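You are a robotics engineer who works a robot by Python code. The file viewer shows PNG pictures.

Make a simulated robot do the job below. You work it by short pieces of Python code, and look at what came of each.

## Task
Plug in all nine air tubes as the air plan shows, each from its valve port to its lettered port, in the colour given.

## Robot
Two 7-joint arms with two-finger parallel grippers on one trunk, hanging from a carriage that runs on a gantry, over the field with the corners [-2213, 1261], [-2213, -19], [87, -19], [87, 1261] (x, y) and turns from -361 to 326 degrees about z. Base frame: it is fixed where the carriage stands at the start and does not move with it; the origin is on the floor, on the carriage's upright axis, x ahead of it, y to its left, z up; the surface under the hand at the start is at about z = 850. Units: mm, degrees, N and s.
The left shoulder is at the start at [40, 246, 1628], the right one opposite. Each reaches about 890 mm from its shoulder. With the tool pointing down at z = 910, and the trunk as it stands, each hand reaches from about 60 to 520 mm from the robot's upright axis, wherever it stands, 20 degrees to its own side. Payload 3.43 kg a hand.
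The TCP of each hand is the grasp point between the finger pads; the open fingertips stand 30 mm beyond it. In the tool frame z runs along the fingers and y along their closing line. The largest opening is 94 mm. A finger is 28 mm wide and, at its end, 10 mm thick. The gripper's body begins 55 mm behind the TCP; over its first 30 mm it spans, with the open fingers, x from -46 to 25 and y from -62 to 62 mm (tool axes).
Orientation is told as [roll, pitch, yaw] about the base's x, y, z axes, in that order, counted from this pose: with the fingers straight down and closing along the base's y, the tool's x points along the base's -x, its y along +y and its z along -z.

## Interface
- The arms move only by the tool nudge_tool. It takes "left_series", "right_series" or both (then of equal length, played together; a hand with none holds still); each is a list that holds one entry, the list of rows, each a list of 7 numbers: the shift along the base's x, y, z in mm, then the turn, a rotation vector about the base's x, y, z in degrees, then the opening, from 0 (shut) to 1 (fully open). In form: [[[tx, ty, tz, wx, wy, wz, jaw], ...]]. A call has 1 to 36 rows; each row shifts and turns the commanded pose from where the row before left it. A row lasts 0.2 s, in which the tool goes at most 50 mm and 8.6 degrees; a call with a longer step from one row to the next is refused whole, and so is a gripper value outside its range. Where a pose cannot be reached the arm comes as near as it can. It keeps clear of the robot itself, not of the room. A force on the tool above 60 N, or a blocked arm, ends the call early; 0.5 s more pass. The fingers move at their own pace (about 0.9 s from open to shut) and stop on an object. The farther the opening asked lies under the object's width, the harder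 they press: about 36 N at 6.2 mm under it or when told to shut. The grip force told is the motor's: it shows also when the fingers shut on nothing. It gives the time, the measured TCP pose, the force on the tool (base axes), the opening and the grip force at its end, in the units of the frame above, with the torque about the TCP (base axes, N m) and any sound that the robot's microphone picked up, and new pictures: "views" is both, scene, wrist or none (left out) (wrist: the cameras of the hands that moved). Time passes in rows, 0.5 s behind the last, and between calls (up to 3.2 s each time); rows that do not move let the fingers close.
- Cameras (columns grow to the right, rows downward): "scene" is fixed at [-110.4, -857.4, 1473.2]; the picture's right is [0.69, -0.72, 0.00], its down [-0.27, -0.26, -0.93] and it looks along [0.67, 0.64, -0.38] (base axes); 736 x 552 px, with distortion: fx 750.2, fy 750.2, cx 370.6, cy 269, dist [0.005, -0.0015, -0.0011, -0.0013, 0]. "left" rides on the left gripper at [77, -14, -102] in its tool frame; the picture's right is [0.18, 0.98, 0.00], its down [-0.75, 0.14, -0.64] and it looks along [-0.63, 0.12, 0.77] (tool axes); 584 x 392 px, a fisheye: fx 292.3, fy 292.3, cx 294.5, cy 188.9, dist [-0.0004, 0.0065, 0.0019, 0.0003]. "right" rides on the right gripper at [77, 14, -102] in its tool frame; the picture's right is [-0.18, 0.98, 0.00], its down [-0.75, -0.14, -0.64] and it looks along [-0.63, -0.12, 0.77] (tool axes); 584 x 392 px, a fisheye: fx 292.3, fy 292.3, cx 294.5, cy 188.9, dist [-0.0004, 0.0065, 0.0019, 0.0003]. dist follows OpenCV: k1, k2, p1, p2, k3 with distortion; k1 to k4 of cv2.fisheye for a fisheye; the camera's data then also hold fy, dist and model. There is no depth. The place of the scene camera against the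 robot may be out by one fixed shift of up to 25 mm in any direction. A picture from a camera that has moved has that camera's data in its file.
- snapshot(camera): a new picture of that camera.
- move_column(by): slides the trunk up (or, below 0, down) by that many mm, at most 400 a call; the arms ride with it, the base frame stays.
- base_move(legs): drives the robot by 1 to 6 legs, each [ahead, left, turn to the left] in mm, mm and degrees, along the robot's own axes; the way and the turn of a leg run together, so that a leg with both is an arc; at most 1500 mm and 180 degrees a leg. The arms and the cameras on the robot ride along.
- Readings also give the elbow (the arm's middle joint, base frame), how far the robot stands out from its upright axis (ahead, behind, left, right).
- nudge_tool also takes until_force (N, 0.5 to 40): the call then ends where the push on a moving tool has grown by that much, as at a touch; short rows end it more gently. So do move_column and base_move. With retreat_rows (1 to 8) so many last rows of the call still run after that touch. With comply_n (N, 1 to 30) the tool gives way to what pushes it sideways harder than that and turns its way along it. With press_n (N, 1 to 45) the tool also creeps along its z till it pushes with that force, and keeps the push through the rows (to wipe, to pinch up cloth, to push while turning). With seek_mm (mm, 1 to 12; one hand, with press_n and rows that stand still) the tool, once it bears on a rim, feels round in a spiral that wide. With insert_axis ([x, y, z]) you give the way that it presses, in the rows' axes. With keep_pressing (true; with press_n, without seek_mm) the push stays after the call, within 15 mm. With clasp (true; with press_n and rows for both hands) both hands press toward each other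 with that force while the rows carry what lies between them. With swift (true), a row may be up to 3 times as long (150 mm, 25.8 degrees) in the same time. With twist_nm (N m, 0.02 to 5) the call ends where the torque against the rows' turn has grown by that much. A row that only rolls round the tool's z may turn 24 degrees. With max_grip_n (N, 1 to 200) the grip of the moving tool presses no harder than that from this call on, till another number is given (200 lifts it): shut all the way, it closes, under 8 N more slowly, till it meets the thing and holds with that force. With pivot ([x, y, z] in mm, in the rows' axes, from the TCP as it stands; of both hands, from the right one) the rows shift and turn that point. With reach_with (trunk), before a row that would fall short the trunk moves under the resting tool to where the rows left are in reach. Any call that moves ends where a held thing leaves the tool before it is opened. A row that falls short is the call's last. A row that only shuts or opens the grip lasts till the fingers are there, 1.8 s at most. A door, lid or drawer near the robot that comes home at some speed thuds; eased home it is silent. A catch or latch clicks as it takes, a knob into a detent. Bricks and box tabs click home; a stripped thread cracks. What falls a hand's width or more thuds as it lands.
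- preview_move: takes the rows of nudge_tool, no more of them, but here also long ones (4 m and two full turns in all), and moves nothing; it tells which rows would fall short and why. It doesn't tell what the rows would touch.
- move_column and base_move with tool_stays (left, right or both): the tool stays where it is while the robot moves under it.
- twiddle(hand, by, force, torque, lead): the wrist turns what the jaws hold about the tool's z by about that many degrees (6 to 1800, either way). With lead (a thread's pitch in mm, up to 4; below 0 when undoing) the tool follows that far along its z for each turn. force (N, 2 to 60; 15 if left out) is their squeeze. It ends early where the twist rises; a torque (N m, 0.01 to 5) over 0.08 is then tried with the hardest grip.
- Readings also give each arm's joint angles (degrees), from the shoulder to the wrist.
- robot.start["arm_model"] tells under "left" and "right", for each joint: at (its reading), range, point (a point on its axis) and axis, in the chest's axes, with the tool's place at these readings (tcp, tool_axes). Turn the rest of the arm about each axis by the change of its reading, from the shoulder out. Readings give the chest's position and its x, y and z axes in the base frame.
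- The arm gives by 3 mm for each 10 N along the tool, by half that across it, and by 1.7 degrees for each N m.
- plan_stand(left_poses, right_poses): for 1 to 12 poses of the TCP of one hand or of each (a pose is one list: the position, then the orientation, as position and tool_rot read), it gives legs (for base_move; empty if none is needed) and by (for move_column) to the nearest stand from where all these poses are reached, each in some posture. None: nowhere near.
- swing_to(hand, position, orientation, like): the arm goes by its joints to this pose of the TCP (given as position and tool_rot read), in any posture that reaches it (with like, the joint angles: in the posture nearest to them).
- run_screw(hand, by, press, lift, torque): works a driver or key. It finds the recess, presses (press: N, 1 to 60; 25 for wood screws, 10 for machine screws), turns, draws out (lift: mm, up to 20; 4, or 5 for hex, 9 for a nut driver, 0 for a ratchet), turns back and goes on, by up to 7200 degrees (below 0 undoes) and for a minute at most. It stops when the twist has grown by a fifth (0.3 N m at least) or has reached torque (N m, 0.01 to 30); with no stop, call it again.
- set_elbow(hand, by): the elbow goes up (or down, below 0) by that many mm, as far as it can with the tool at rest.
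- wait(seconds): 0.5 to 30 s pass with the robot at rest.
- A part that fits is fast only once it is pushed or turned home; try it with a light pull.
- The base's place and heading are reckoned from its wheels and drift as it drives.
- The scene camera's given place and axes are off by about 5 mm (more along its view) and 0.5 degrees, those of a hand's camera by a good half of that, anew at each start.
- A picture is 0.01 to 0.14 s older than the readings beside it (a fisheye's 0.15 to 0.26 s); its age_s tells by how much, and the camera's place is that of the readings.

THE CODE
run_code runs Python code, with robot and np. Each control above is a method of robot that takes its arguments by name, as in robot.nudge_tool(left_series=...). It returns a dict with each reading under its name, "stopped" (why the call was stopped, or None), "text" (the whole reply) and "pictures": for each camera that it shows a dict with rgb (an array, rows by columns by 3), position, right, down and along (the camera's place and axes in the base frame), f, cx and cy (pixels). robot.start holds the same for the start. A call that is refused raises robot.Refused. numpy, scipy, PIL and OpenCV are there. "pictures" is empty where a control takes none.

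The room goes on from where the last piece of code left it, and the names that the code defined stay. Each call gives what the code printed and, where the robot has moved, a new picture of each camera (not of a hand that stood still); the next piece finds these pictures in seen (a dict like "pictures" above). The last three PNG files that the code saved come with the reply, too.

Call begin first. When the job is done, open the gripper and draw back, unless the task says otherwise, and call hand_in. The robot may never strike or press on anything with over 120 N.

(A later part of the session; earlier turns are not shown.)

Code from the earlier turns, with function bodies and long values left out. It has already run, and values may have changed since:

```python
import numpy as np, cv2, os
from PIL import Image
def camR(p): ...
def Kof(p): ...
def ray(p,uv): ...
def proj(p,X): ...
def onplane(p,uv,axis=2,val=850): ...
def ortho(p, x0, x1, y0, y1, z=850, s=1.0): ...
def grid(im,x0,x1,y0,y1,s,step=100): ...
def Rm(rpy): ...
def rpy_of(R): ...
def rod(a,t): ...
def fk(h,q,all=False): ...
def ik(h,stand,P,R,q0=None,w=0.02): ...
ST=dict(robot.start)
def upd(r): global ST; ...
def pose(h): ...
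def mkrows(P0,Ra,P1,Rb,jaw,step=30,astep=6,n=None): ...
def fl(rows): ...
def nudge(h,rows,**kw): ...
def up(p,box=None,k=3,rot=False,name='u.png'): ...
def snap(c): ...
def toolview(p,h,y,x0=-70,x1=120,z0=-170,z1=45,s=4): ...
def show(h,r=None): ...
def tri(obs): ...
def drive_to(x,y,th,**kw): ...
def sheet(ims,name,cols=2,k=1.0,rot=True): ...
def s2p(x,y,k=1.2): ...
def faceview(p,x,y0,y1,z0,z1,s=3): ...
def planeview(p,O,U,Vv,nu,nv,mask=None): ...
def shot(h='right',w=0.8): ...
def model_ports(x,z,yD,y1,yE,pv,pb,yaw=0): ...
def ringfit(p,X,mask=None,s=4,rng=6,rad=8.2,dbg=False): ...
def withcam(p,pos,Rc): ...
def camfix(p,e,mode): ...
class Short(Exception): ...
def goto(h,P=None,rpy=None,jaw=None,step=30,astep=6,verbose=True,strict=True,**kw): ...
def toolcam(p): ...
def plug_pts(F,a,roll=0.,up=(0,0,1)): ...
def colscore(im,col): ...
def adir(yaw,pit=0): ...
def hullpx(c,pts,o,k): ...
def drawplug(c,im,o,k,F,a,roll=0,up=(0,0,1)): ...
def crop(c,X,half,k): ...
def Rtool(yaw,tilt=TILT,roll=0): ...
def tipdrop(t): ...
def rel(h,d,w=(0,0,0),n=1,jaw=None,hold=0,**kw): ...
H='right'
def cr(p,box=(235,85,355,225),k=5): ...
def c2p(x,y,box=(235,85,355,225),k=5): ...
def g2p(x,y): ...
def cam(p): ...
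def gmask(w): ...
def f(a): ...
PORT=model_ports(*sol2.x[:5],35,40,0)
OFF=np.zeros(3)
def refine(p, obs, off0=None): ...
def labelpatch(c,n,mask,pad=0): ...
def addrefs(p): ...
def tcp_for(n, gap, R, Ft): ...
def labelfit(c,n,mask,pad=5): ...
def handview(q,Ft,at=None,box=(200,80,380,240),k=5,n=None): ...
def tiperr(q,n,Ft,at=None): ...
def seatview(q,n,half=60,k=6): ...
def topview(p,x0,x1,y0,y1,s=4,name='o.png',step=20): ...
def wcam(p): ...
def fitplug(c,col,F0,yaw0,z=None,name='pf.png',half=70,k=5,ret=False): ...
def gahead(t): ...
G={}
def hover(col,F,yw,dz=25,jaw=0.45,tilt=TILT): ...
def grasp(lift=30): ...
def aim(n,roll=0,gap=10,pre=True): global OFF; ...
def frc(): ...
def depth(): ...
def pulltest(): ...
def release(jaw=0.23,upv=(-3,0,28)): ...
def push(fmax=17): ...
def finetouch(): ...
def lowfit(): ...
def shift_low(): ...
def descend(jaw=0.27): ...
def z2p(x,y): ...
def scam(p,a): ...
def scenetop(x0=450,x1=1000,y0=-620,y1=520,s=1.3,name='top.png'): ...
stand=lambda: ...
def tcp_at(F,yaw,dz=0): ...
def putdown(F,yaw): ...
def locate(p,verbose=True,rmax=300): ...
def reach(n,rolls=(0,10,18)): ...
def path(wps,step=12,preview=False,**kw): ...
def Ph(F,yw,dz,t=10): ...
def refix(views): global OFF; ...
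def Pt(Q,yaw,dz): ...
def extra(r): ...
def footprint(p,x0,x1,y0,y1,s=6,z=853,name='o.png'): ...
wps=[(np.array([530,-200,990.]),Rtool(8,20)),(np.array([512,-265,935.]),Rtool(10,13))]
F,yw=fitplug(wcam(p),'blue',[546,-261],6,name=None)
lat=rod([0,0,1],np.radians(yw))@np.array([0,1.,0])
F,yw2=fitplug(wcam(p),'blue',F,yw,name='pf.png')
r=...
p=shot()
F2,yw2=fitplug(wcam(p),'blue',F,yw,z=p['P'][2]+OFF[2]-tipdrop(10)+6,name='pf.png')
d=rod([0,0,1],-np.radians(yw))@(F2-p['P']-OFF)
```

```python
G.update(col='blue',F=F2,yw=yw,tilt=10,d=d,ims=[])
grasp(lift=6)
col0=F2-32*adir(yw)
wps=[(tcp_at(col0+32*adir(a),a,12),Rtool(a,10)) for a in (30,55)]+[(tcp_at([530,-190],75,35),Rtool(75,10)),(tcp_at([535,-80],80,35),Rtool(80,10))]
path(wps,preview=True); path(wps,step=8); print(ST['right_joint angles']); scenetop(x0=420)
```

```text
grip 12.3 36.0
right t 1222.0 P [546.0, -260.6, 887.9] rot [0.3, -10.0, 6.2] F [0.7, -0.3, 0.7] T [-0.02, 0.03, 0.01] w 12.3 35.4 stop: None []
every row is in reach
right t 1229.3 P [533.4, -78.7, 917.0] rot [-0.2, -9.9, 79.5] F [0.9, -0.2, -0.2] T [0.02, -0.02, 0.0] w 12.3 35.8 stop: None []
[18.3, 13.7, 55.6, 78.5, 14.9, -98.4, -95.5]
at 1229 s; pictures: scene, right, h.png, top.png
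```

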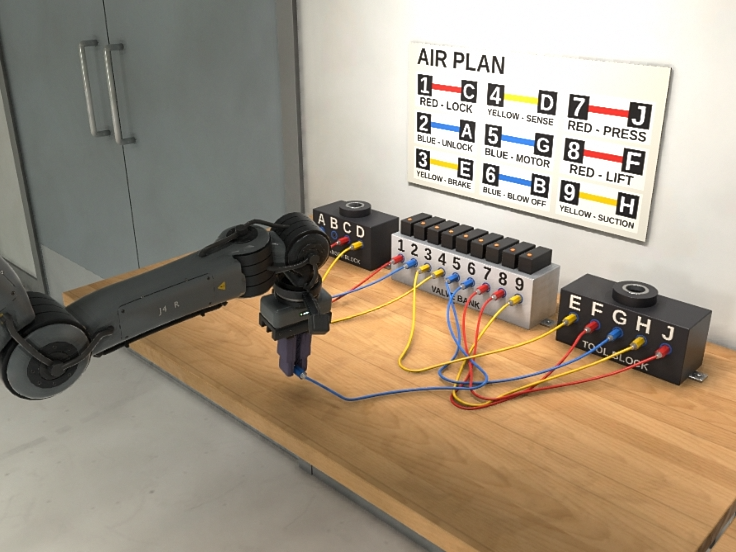

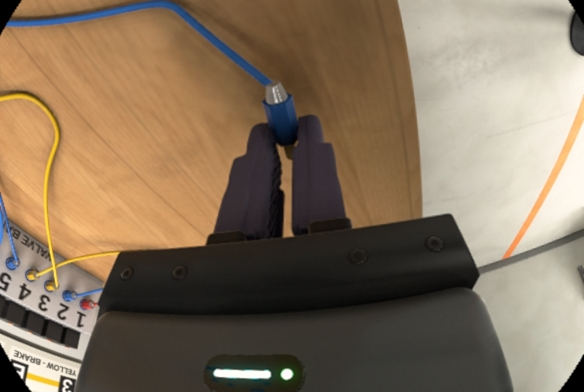

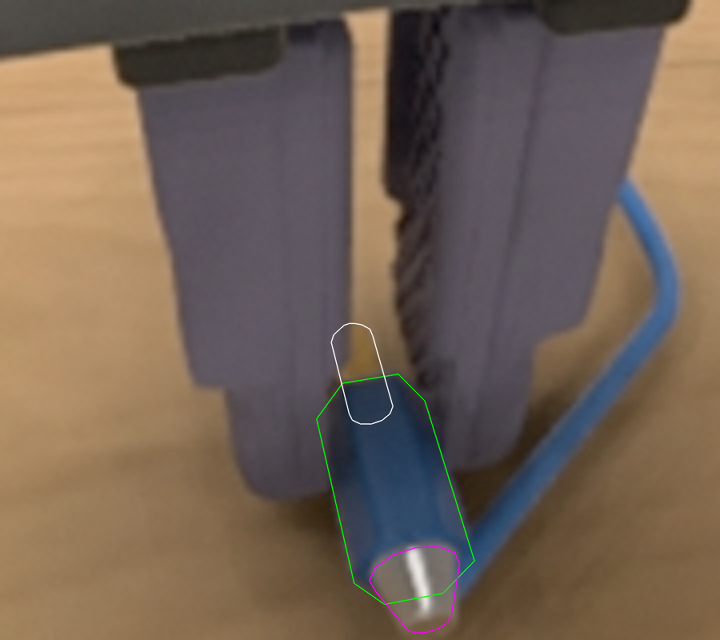

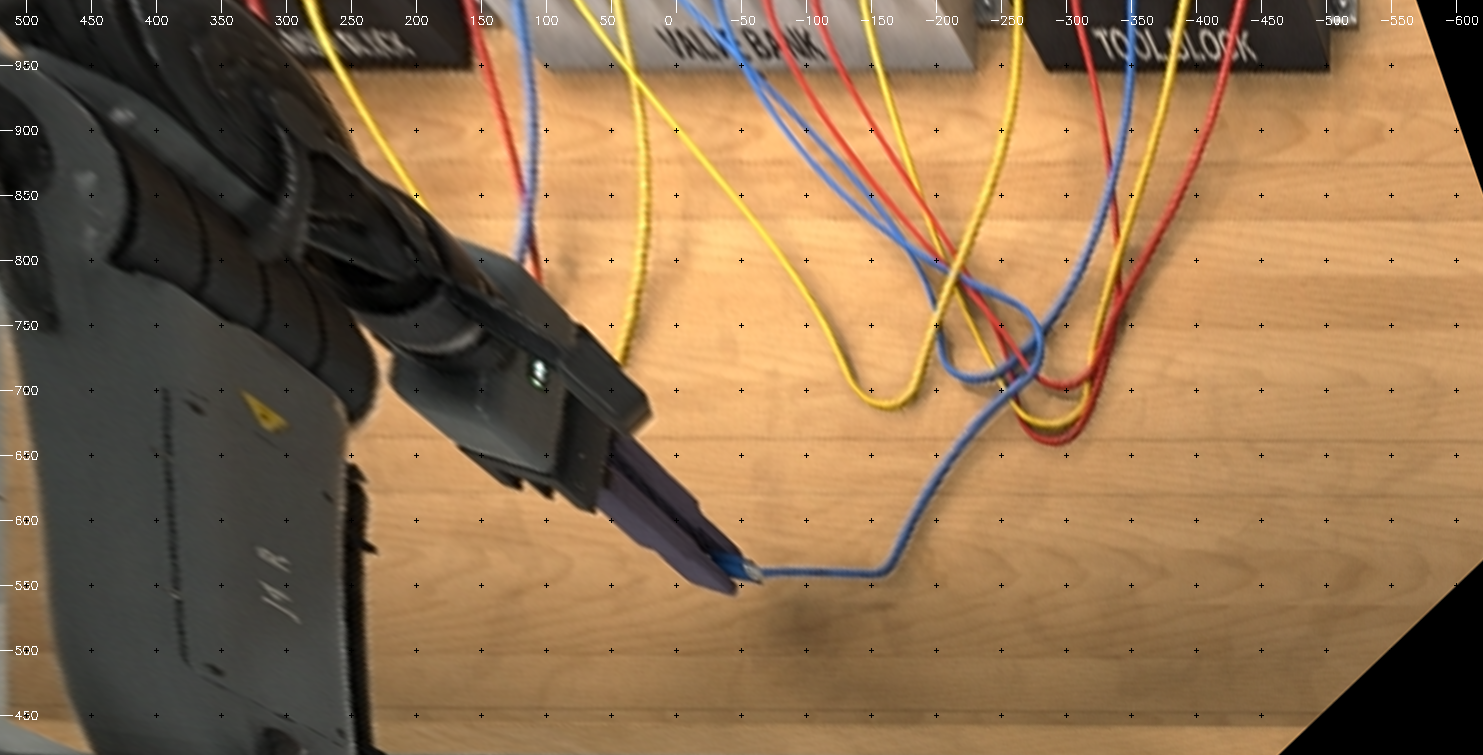

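```python
putdown([540,-80],80)
hover('blue',np.array([540,-80,856.]),80,jaw=0.4); footprint(G['ph'],490,590,-160,-40,s=6,z=854)
```

```text
right t 1233.3 P [539.8, -79.2, 882.0] rot [-0.1, -10.0, 80.5] F [-0.9, -0.3, 0.3] T [0.0, 0.03, 0.01] w 12.3 36.4 stop: stopped in row 12 (right hand): the force on the tool changed by as much as was asked; the commanded pose now lies on the row's line, as far along as the tool got ["stopped in row 12 (right hand): the force on the tool changed by as much as was asked; the commanded pose now lies on the row's line, as far along as the tool got"]
right t 1237.4 P [536.0, -100.0, 907.9] rot [0.3, -10.3, 79.9] F [0.2, 0.4, -0.5] T [-0.02, -0.01, -0.03] w 37.5 0.1 stop: None []
hover fit [542.9 -79.1 856. ] 78.0 [18.5, 14.8, 59.4, 76.0, 12.3, -97.5, -97.1]
at 1238 s; pictures: scene, right, o.png
```

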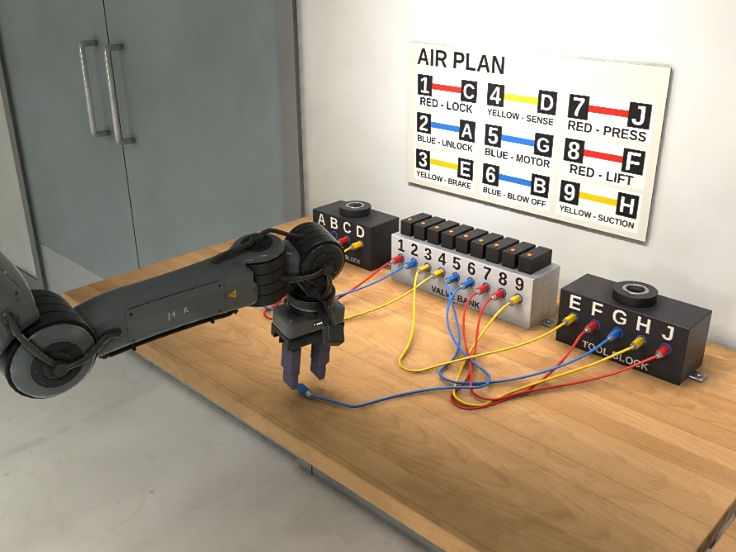

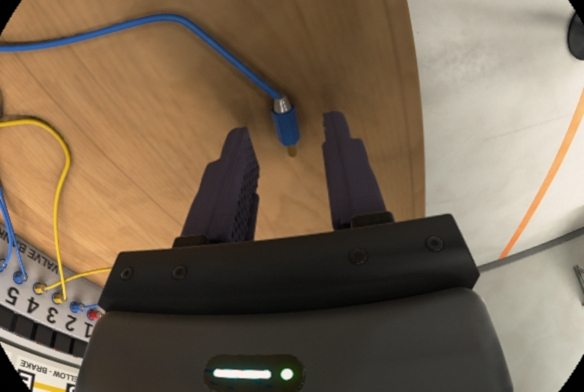

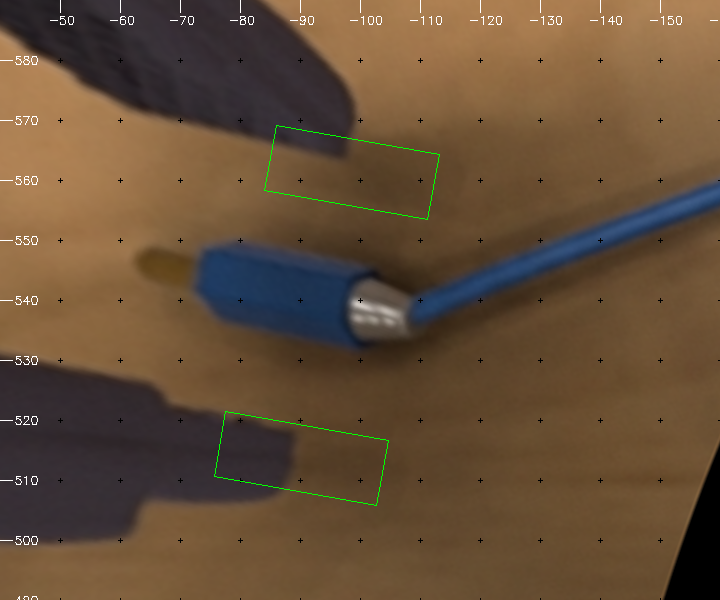

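```python
descend(jaw=0.27)
```

```text
mid fit [542.5 -78.2 856. ] 77.1 corr [0.5 0.6 0. ]
locate: too few []
table at 850.7 by picture None [0.3, -0.5, 0.1]
low fit rel [ 23.1   0.7 -26. ] -0.9
at 1244 s; pictures: scene, right, c.png
```

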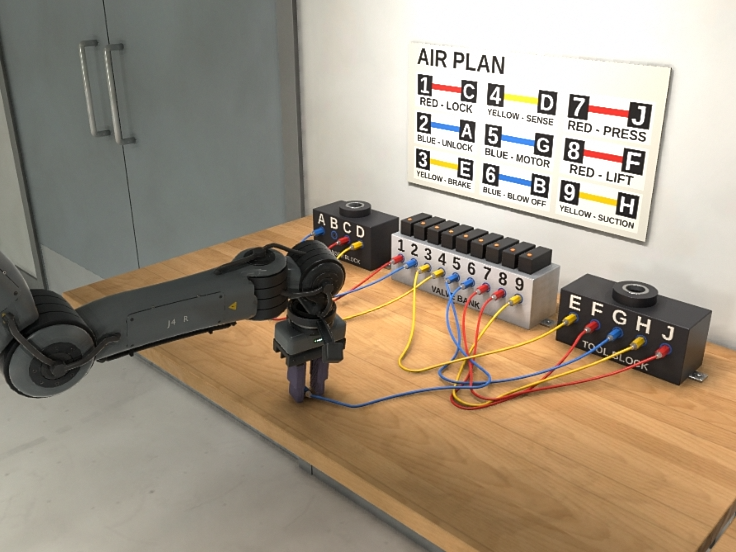

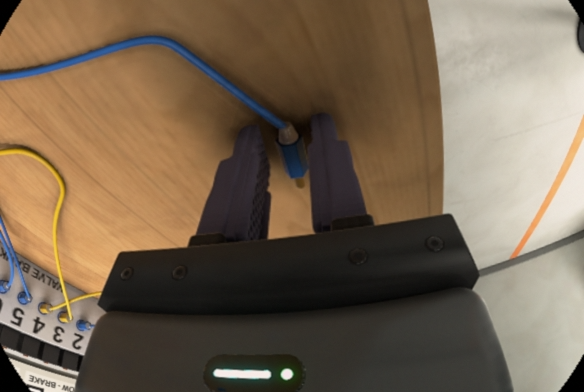

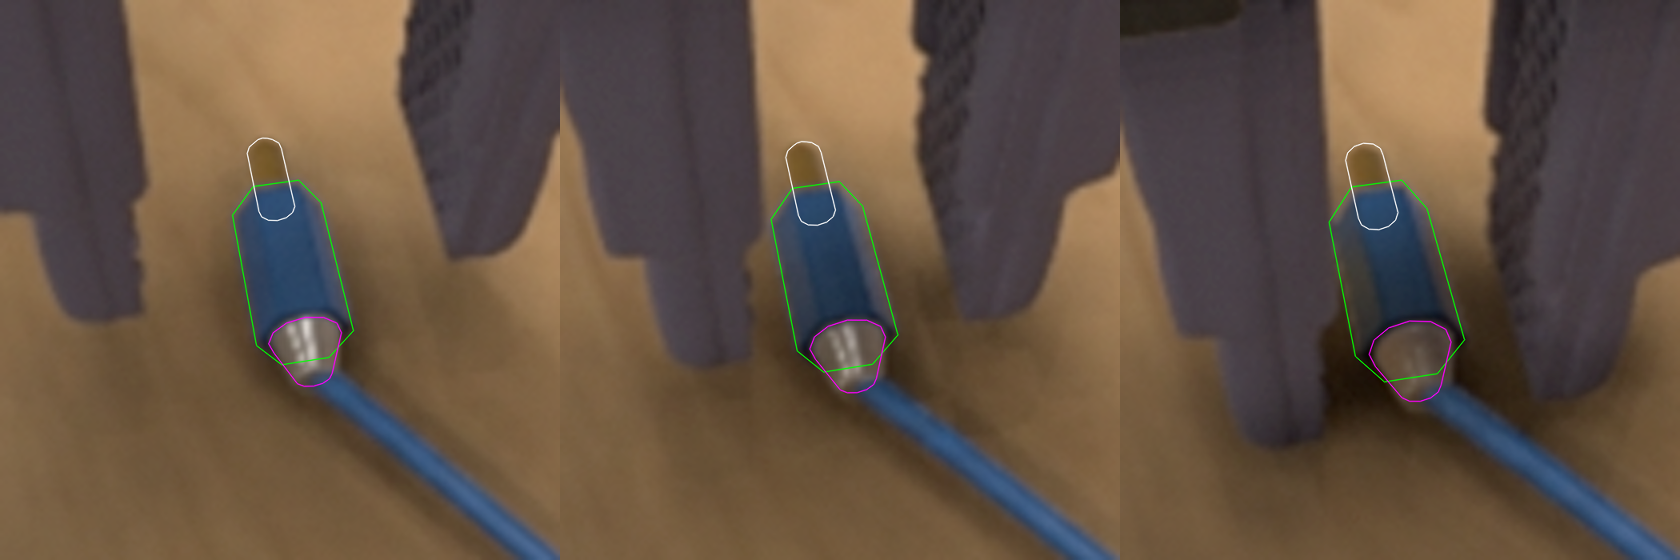

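```python
grasp(lift=12)
wps=[(tcp_at([510,-20],88,15),Rtool(88,10)),(tcp_at([500,70],85,15),Rtool(85,10))]
path(wps,preview=True); path(wps,step=6,until_force=4); print(ST['right_joint angles']); scenetop(x0=420)
```

```text
grip 12.5 35.6
right t 1246.2 P [537.6, -102.2, 894.7] rot [-0.1, -10.0, 78.0] F [0.4, -0.1, 0.6] T [-0.02, -0.01, 0.04] w 12.5 35.3 stop: None []
every row is in reach
right t 1253.7 P [497.3, 45.8, 895.4] rot [-0.1, -9.9, 85.3] F [-0.5, 0.0, -0.6] T [-0.04, -0.03, -0.04] w 12.5 36.2 stop: None []
[19.1, 6.7, 43.1, 79.1, 13.3, -94.8, -86.3]
at 1254 s; pictures: scene, right, h.png, top.png
```

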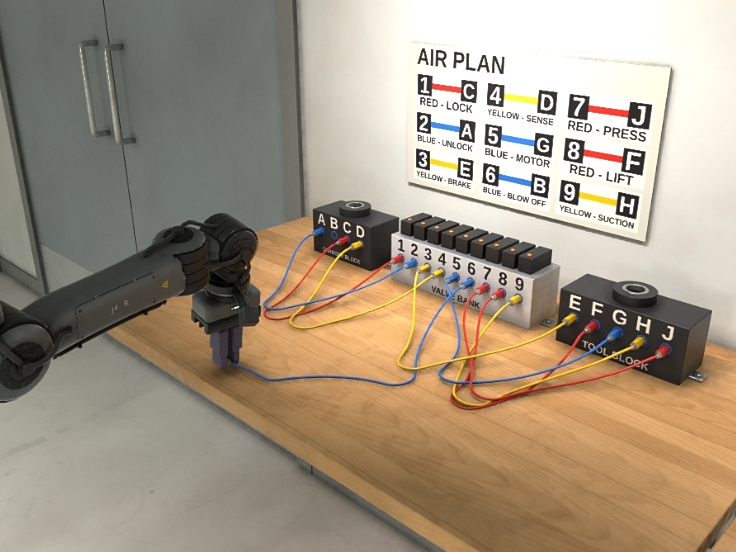

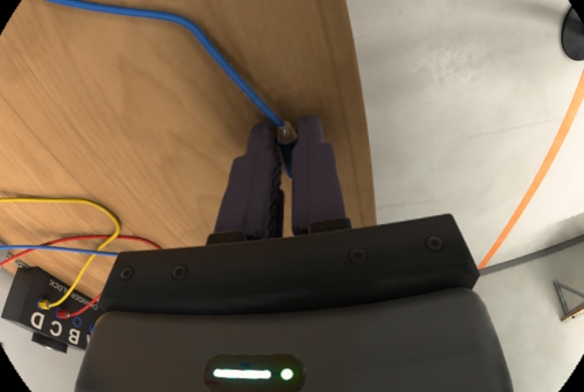

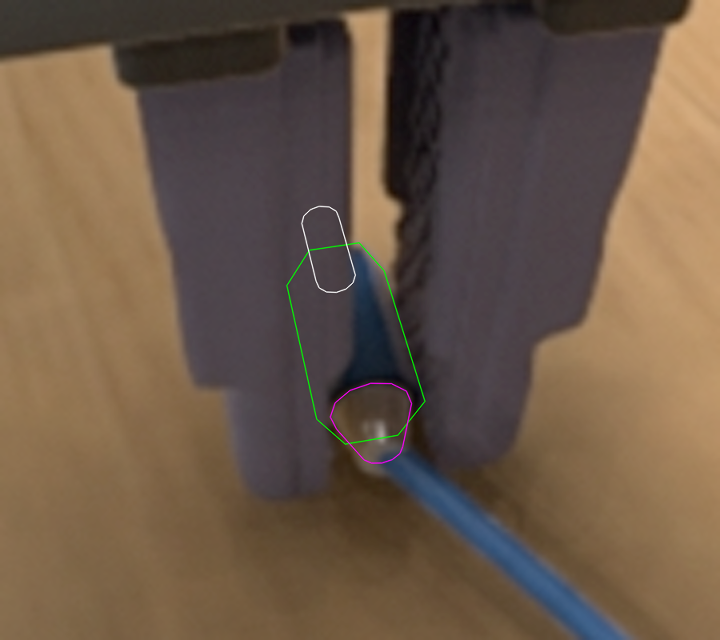

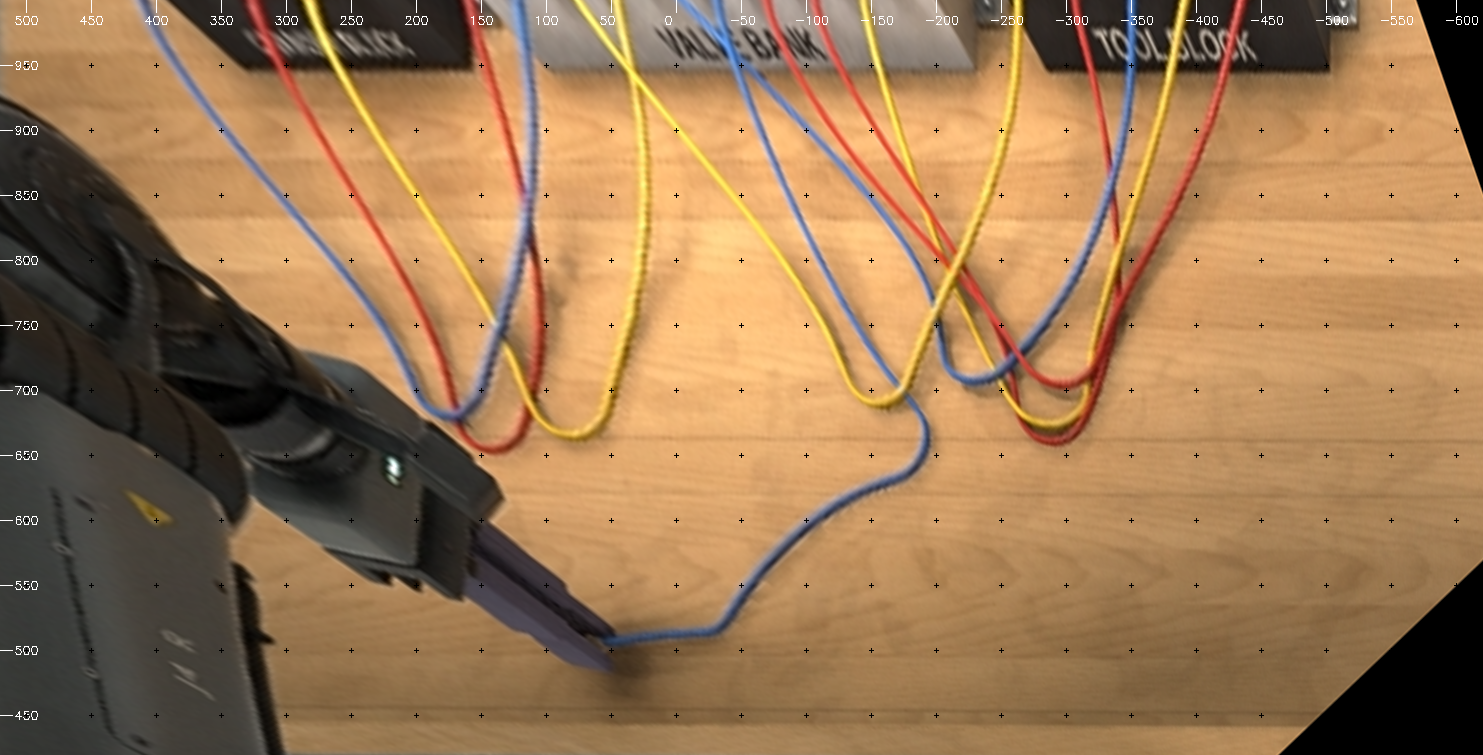

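```python
drive_to(-150,185,55.3,until_force=4); show(H)
P,R=pose(H)
wps=[(P+[20,0,60],Rtool(65,16)),(P+[40,0,115],Rtool(45,24))]
path(wps,preview=True); path(wps,step=8,until_force=4); print(ST['right_joint angles']); scenetop(x0=420)
```

```text
drive [-151.0, 188.0, 55.3] [-149.6, 184.8, 1378.1] None []
right t 1258.5 P [557.8, 240.0, 896.2] rot [-0.1, -9.8, 84.6] F [0.7, 0.0, 0.1] T [0.0, 0.02, -0.03] w 12.5 35.6 stop: None []
every row is in reach
right t 1263.8 P [598.7, 240.5, 1010.6] rot [0.3, -23.8, 44.9] F [0.0, 0.0, -1.0] T [-0.01, -0.03, 0.02] w 12.5 36.4 stop: None []
[22.4, 6.2, 42.8, 93.5, 29.6, -95.0, -62.8]
at 1264 s; pictures: scene, right, left, top.png
```

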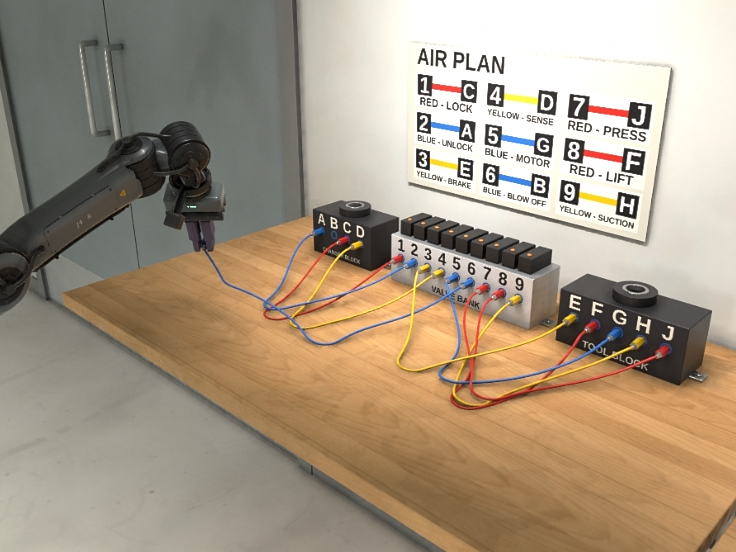

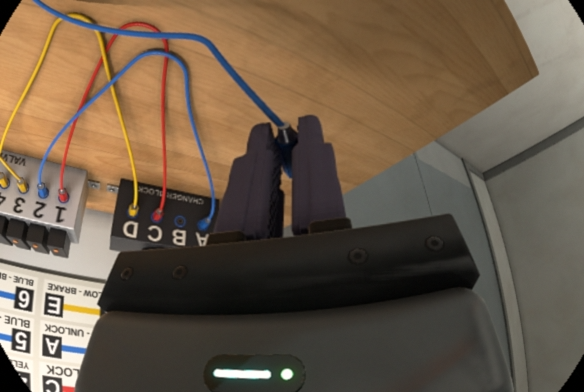

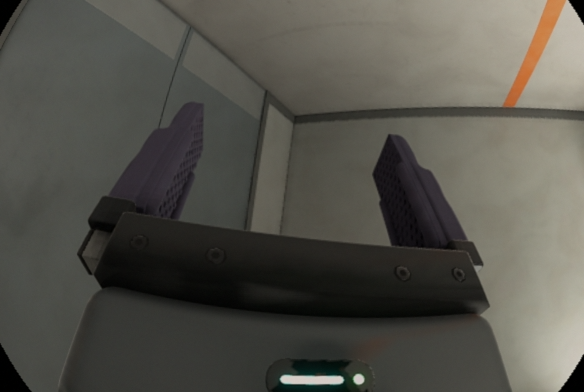

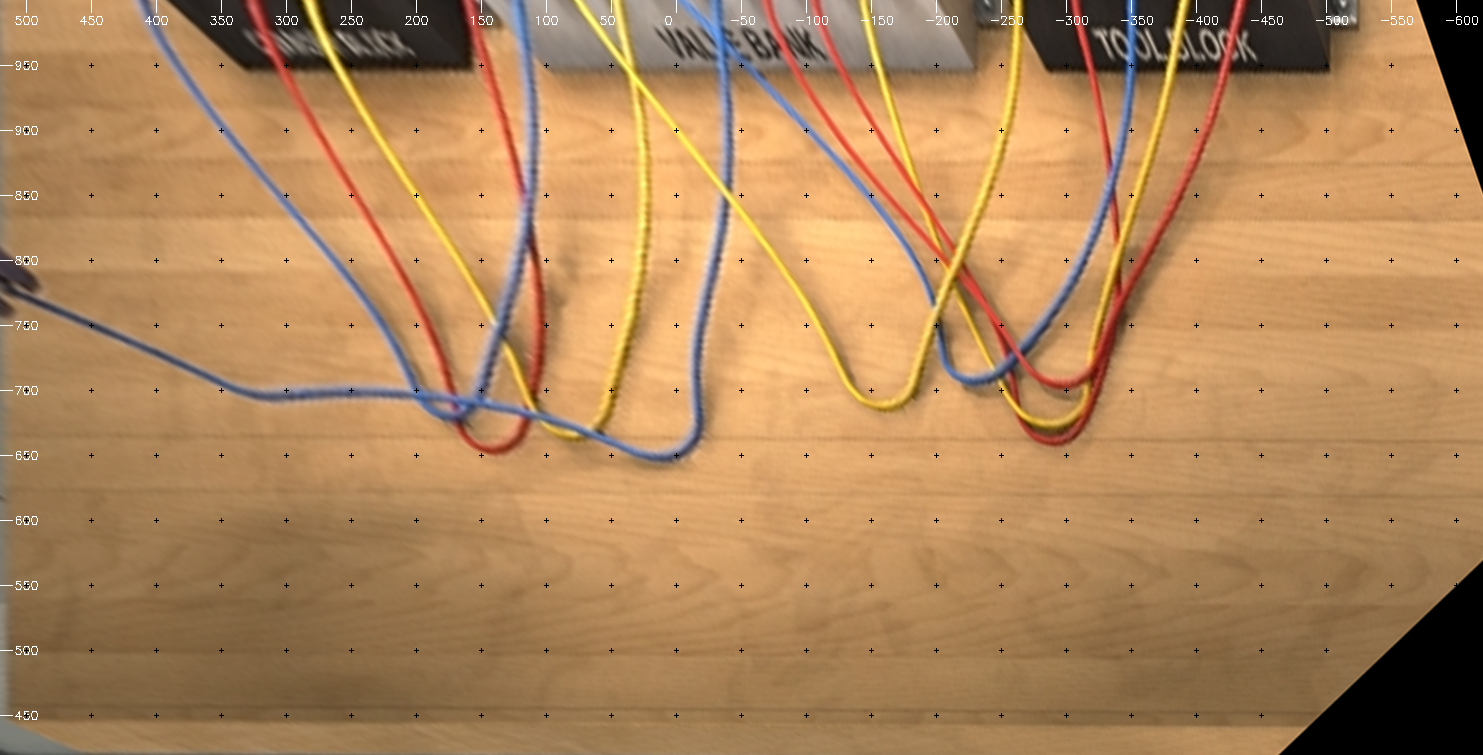

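```python
P,R=pose(H); goto(H,P+[0,-15,25],Rtool(30,27),step=10)
drive_to(80,235,55.3,until_force=4); show(H)
r=upd(robot.move_column(by=-50)); print(r['stopped'],extra(r),ST['chest position'])
path([(np.array([860,282,975.]),Rtool(5,17)),(np.array([880,276,962.]),Rtool(0,12))],step=8,until_force=4)
p=shot(); q=locate(p); print(ST['right_joint angles'])
```

```text
right t 1264.9 P [600.0, 225.5, 1035.6] rot [-0.1, -27.1, 30.0] F [0.5, 0.7, 0.0] T [0.01, -0.03, 0.0] w 12.5 35.5 stop: None []
drive [78.2, 237.7, 55.6] [80.0, 235.8, 1378.5] None []
right t 1270.2 P [829.5, 275.5, 1036.6] rot [-0.1, -27.1, 30.1] F [0.0, -0.8, 0.0] T [-0.01, -0.01, 0.0] w 12.5 35.5 stop: None []
None [] [80.1, 236.5, 1328.7]
right t 1274.5 P [881.4, 275.0, 962.1] rot [0.1, -11.7, 0.1] F [0.4, -0.5, 0.7] T [-0.02, 0.02, -0.01] w 12.5 35.9 stop: None []
locate [-0.16  0.56 -0.27 -0.19  0.    0.08] LA:0.0 LD:0.1 L1:0.1 L2:0.0 L3:0.0
[26.8, 25.1, 20.8, 72.0, 46.2, -98.6, -19.7]
at 1275 s; pictures: scene, right, left
```

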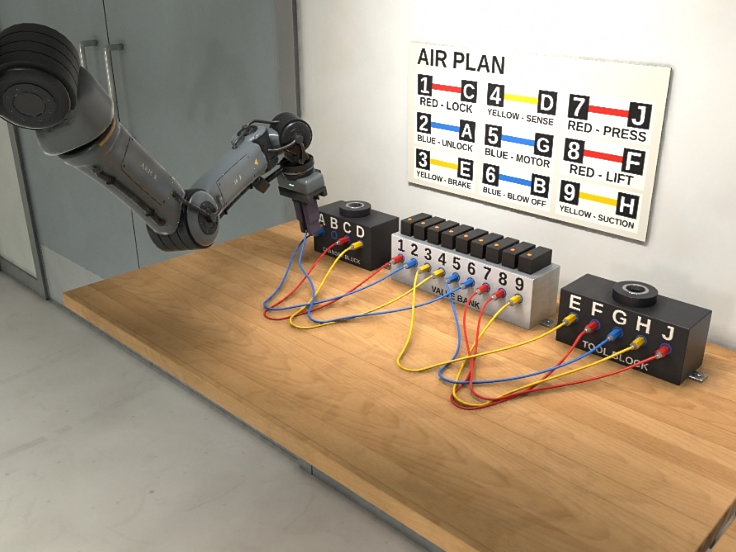

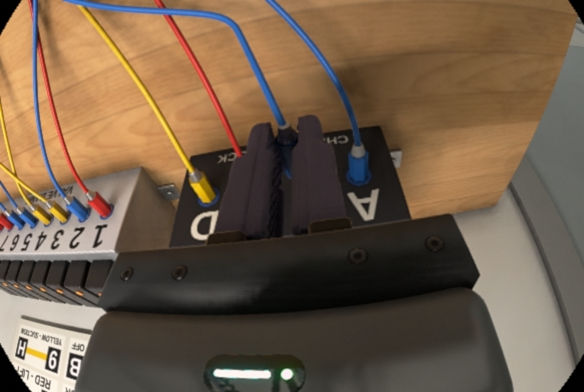

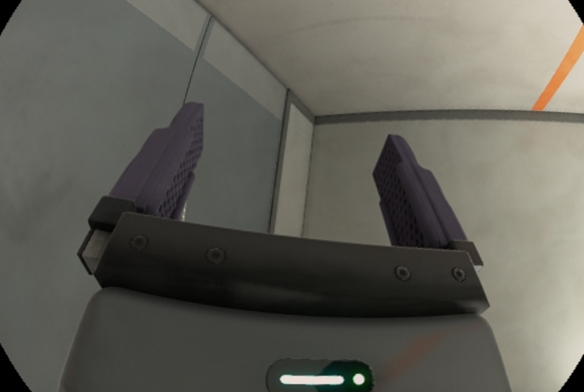

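```python
aim('B'); print(ST['right_joint angles'])
```

```text
locate [-2.89  0.39  0.9  -0.12  0.    0.23] fD:0.1 L1:0.2 L2:0.0 L3:0.0 L4:0.1
 tip [-12.34   0.13   0.71] dw [ 0.1  0.1 -0.1] [0.5, 0.5, -0.7]
 tip [-1.24 -1.12 -0.03] dw [0.1 0.1 0.1] [0.8, 0.2, -0.1]
 tip [-3.72  0.07  0.08] dw [0.1 0.1 0.1] [0.0, 0.1, -1.5]
[34.8, 24.1, 26.2, 57.4, 40.5, -88.8, -20.0]
at 1281 s; pictures: scene, right, h.png
```

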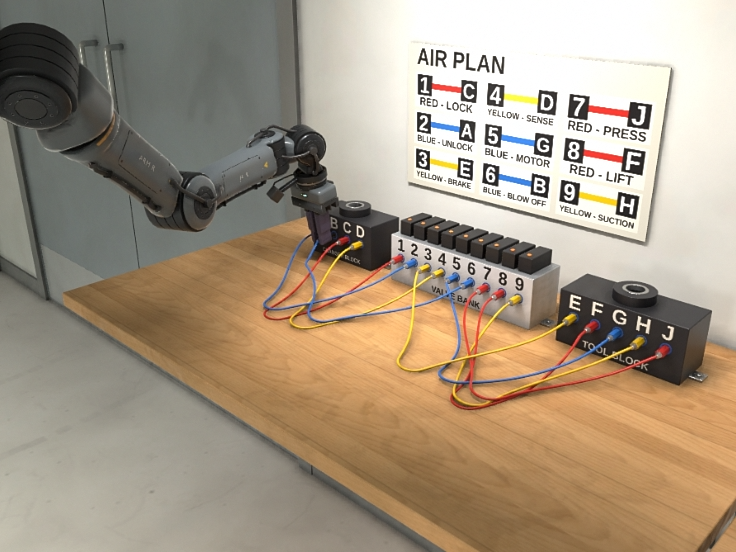

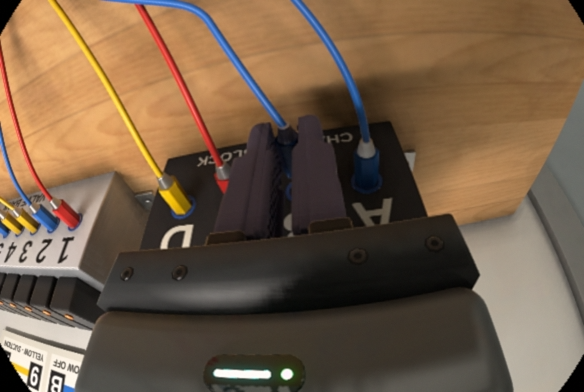

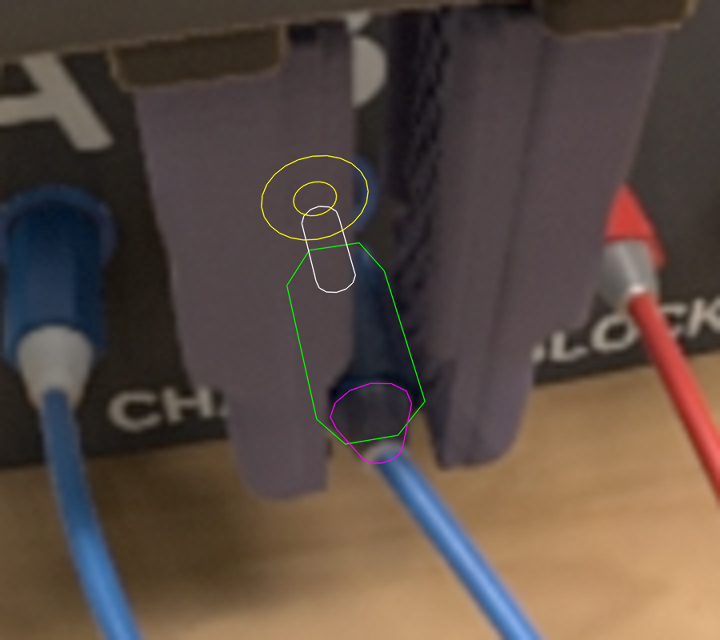

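```python
push(); pulltest(); release(jaw=0.22)
```

```text
1.0:[0.4, 0.0, 0.1] | 2.5:[-0.6, 0.2, -0.5] | 4.0:[-0.2, 1.0, 1.2] | 5.5:[-2.0, -0.3, 0.4] | 7.0:[-3.7, 0.0, 2.4] | 8.5:[-2.6, 0.1, 0.8] | 10.0:[-4.3, 0.2, 1.4] | 11.5:[-5.6, 0.5, 1.6] | 13.0:[-7.5, 0.2, 2.7] | 14.5:[-10.2, 0.2, 4.2] | 16.0:[-9.1, 0.2, 3.3] | 17.5:[-9.2, 0.1, 4.0]['heard: snap'] | 19.0:[-9.1, -0.6, 2.9] | 20.5:[-15.0, -2.0, 6.7] | 22.0:[-18.3, -1.4, 9.2]
snap True depth [14.65  0.09 -0.4 ]
pull [ 5.7  2.8 -4.1] depth [14.64  0.06 -0.18]
rest [-0.9 -0.2 -0.3]
open force [ 0.1  0.2 -0.6]
at 1308 s; pictures: scene, right, s.png
```

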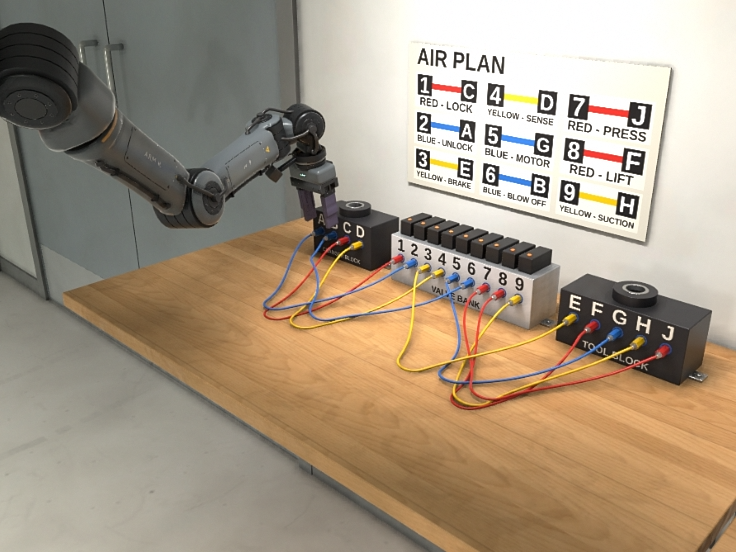

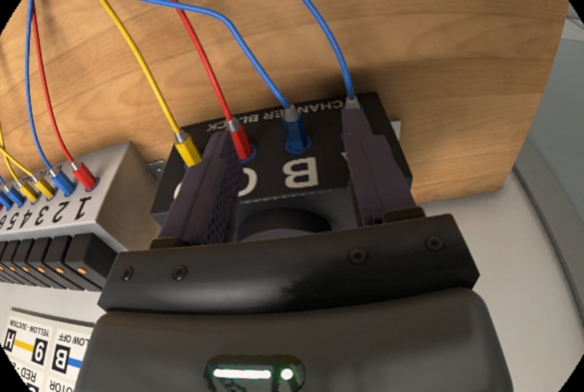

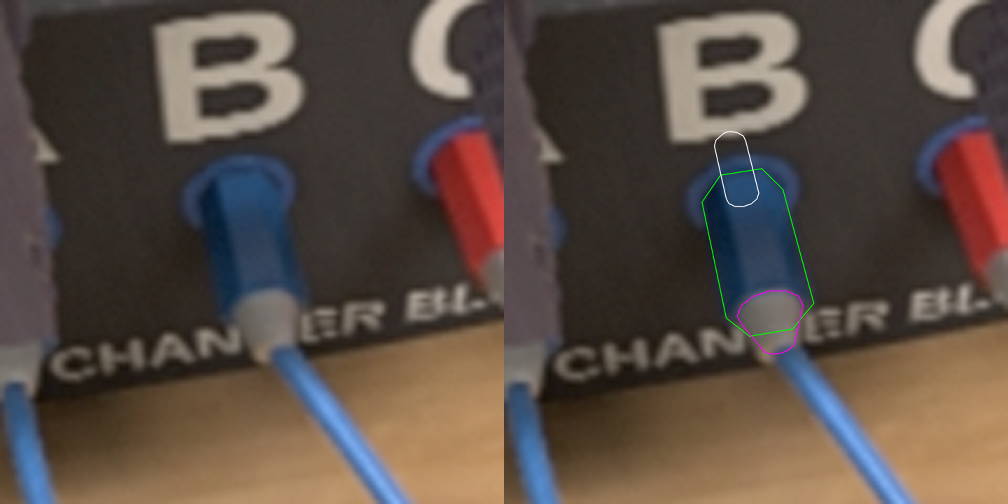

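```python
VIEWS={}
def inspect_at(y,ns,x=925,z=985,tilt=12):
    goto(H,np.array([x,y,z])-OFF,Rtool(0,tilt),jaw=1.0,step=20,verbose=False)
    p=shot(); q=locate(p,False)
    if q is None: q=dict(p); q['P']=p['P']+OFF
    for n in ns: VIEWS[n]=q
    print(y,ns,q.get('n'),np.round(q.get('a',[0]),1),ST['right_joint angles'])
def seatsheet(ns,name):
    ims=[]
    for n in ns:
        X=PORT[n]; s=8
        im=np.ascontiguousarray(ortho(cam(VIEWS[n]),X[0]-45,X[0]+15,X[1]-15,X[1]+15,X[2],s)); im=np.clip((im/255.)**0.7*255,0,255).astype(np.uint8)
        for dx in(0,-24,-33): 
            r_=int((15-dx)*s); im[r_,:25]=[0,255,0]; im[r_,-25:]=[0,255,0]
        cv2.putText(im,n,(5,28),0,1,(255,255,0),2); ims.append(im)
    Image.fromarray(np.hstack(ims)).save(name)
inspect_at(296,'AB'); inspect_at(216,'CD'); inspect_at(63,'12'); inspect_at(-7,'34')
seatsheet('ABCD','s1.png'); seatsheet('1234','s2.png')
```

```text
296 AB 6 [-0.9 -1.3 -0.9 -0.1  0.  -0.1] [37.5, 27.2, 19.5, 59.7, 41.5, -94.6, -17.3]
216 CD 10 [-1.3  0.4 -0.9 -0.   0.   0.1] [30.3, 29.8, 28.3, 66.0, 40.4, -97.0, -23.3]
63 12 15 [ 0.1 -0.8 -0.1  0.   0.   0.1] [22.0, 34.0, 48.2, 68.8, 35.1, -97.5, -35.2]
-7 34 14 [-1.1 -2.   0.1  0.1 -0.   0.1] [20.8, 38.0, 56.4, 64.3, 31.3, -96.0, -39.7]
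at 1316 s; pictures: scene, right, s1.png, s2.png
```

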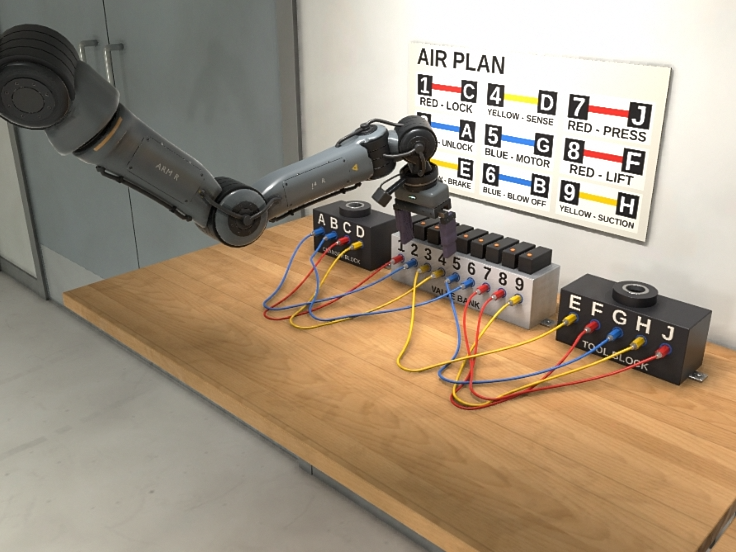

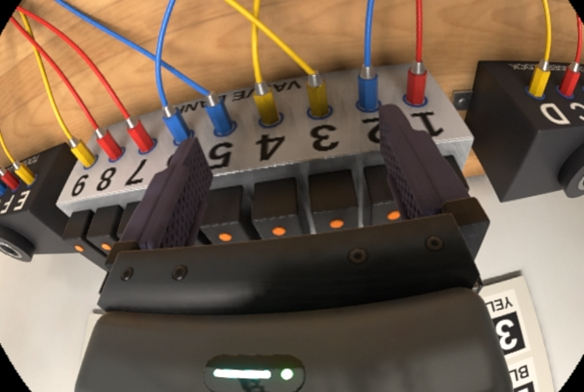

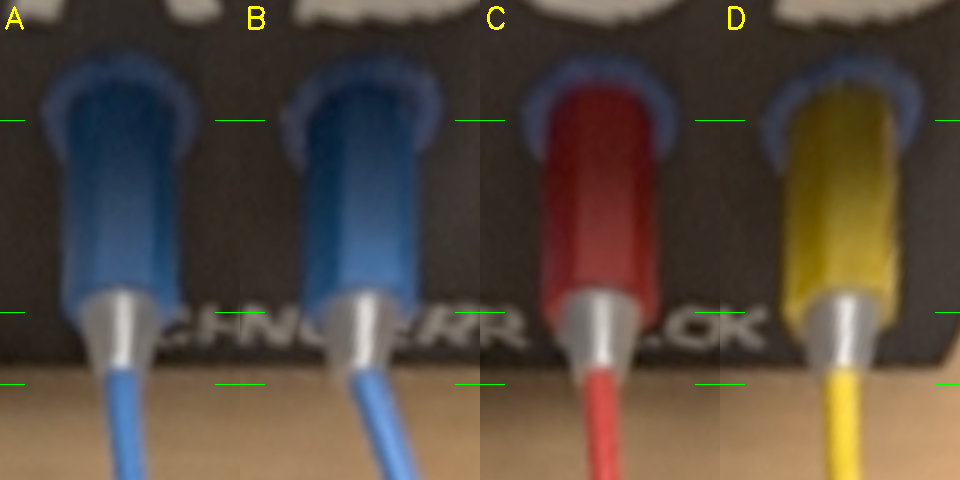

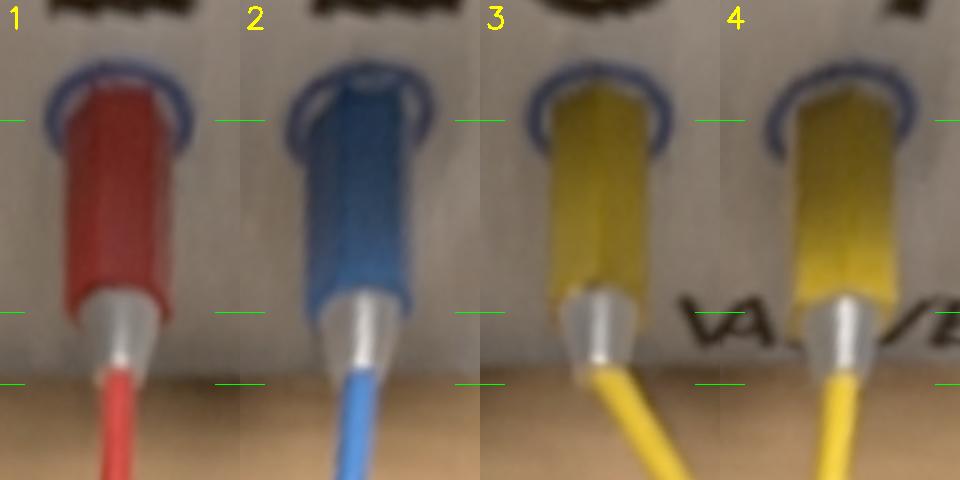

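```python
goto(H,np.array([880,-7,1000.]),Rtool(0,20),step=20,verbose=False)
drive_to(80,-12,55.4); show(H)
refix([([880,-200,985],Rtool(0,16))])
inspect_at(-76,'56'); inspect_at(-146,'78'); inspect_at(-190,'9'); inspect_at(-329,'EF',x=915,z=990,tilt=15); 
print(robot.preview_move(right_series=fl(mkrows(*pose(H),np.array([905,-425,990.]),Rtool(0,18),1.0,40,8)))['text'])
seatsheet('56789','s1.png')
```

```text
drive [74.2, -17.3, 55.4] [77.3, -11.9, 1328.0] None []
right t 1319.4 P [877.3, -257.9, 998.6] rot [-0.2, -19.9, 0.1] F [-0.3, 0.1, 0.2] T [0.02, 0.01, 0.0] w 94.0 0.1 stop: None []
right t 1320.4 P [878.2, -198.2, 986.0] rot [-0.3, -16.1, 0.0] F [-0.3, 0.4, 0.2] T [0.01, 0.01, 0.0] w 94.0 0.1 stop: None []
locate [-0.62 -1.88  0.28 -0.03  0.02  0.09] L2:0.1 f3:0.7 L3:0.1 L4:0.1 L5:0.0 f8:0.1 L8:0.2 f9:0.3 L9:0.1 LG:0.0 LH:0.0 LJ:0.0
mean [-0.62 -1.88  0.28 -0.03  0.02  0.09]
OFF [-0.06648329 -1.4324689  -0.09377078] [13.1, 27.8, 52.2, 84.0, 36.2, -99.8, -36.0]
-76 56 15 [ 0.5  1.  -1.2 -0.1  0.   0.1] [27.8, 30.8, 34.9, 67.5, 35.1, -97.2, -23.8]
-146 78 18 [ 0.4  1.2  0.2 -0.   0.   0.1] [23.8, 32.7, 43.5, 68.8, 33.0, -97.1, -28.8]
-190 9 15 [-0.3  0.3 -0.3 -0.   0.   0.1] [22.5, 34.8, 48.3, 67.5, 31.1, -97.1, -31.6]
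-329 EF 13 [ 0.4  1.8 -1.1  0.   0.1  0.1] [18.0, 39.6, 68.3, 64.4, 24.4, -93.3, -42.8]
every row is in reach
at 1330 s; pictures: scene, right, left, s1.png
```

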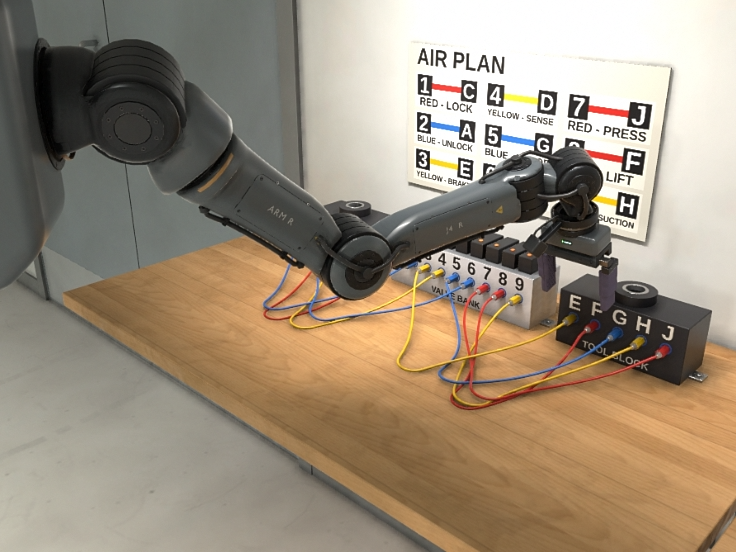

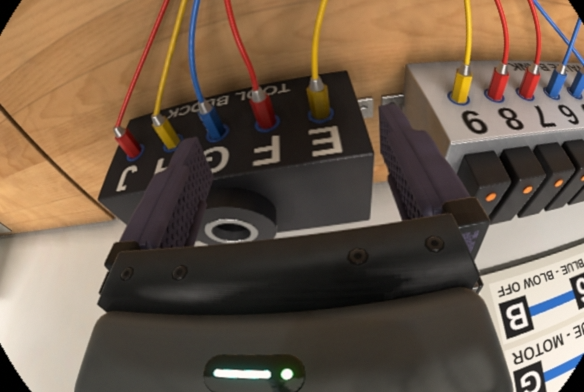

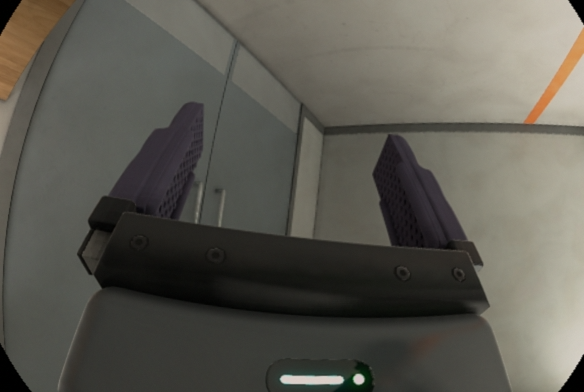

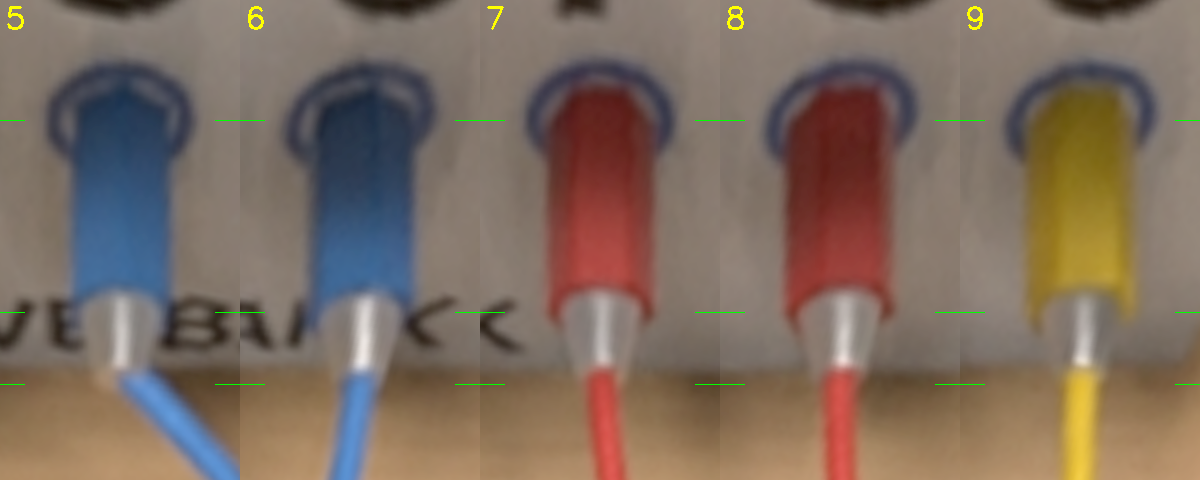

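```python
inspect_at(-385,'G',x=912,z=990,tilt=16); inspect_at(-430,'HJ',x=905,z=990,tilt=18)
seatsheet('EFGHJ','s1.png')
def collar(n):
    X=PORT[n]; s=8; c=cam(VIEWS[n]); v=X-c['position']
    # plane through the top of the collar
    im=ortho(c,X[0]-32,X[0]-14,X[1]-1.2,X[1]+1.2,X[2]+4.8,s).astype(float)
    sat=((im.max(2)-im.min(2))/(im.max(2)+1)).mean(1); hi,lo=np.median(sat[:25]),np.median(sat[-35:]); k=np.argmax(sat<(hi+lo)/2)
    return -14-k/s
print({n:round(collar(n),2) for n in 'ABCD123456789EFGHJ'})
```

```text
-385 G 8 [-0.3  1.8 -0.5  0.1  0.   0.3] [16.8, 43.7, 75.3, 58.8, 21.2, -90.3, -46.2]
-430 HJ 9 [ 0.   1.  -0.6 -0.1  0.   0. ] [15.2, 45.9, 83.1, 56.4, 18.2, -87.6, -50.1]
{'A': np.float64(-24.0), 'B': np.float64(-24.12), 'C': np.float64(-24.12), 'D': np.float64(-24.5), '1': np.float64(-24.25), '2': np.float64(-24.12), '3': np.float64(-24.0), '4': np.float64(-24.88), '5': np.float64(-24.25), '6': np.float64(-24.38), '7': np.float64(-24.38), '8': np.float64(-24.25), '9': np.float64(-24.5), 'E': np.float64(-24.5), 'F': np.float64(-24.38), 'G': np.float64(-24.0), 'H': np.float64(-24.38), 'J': np.float64(-24.75)}
at 1334 s; pictures: scene, right, s1.png
```

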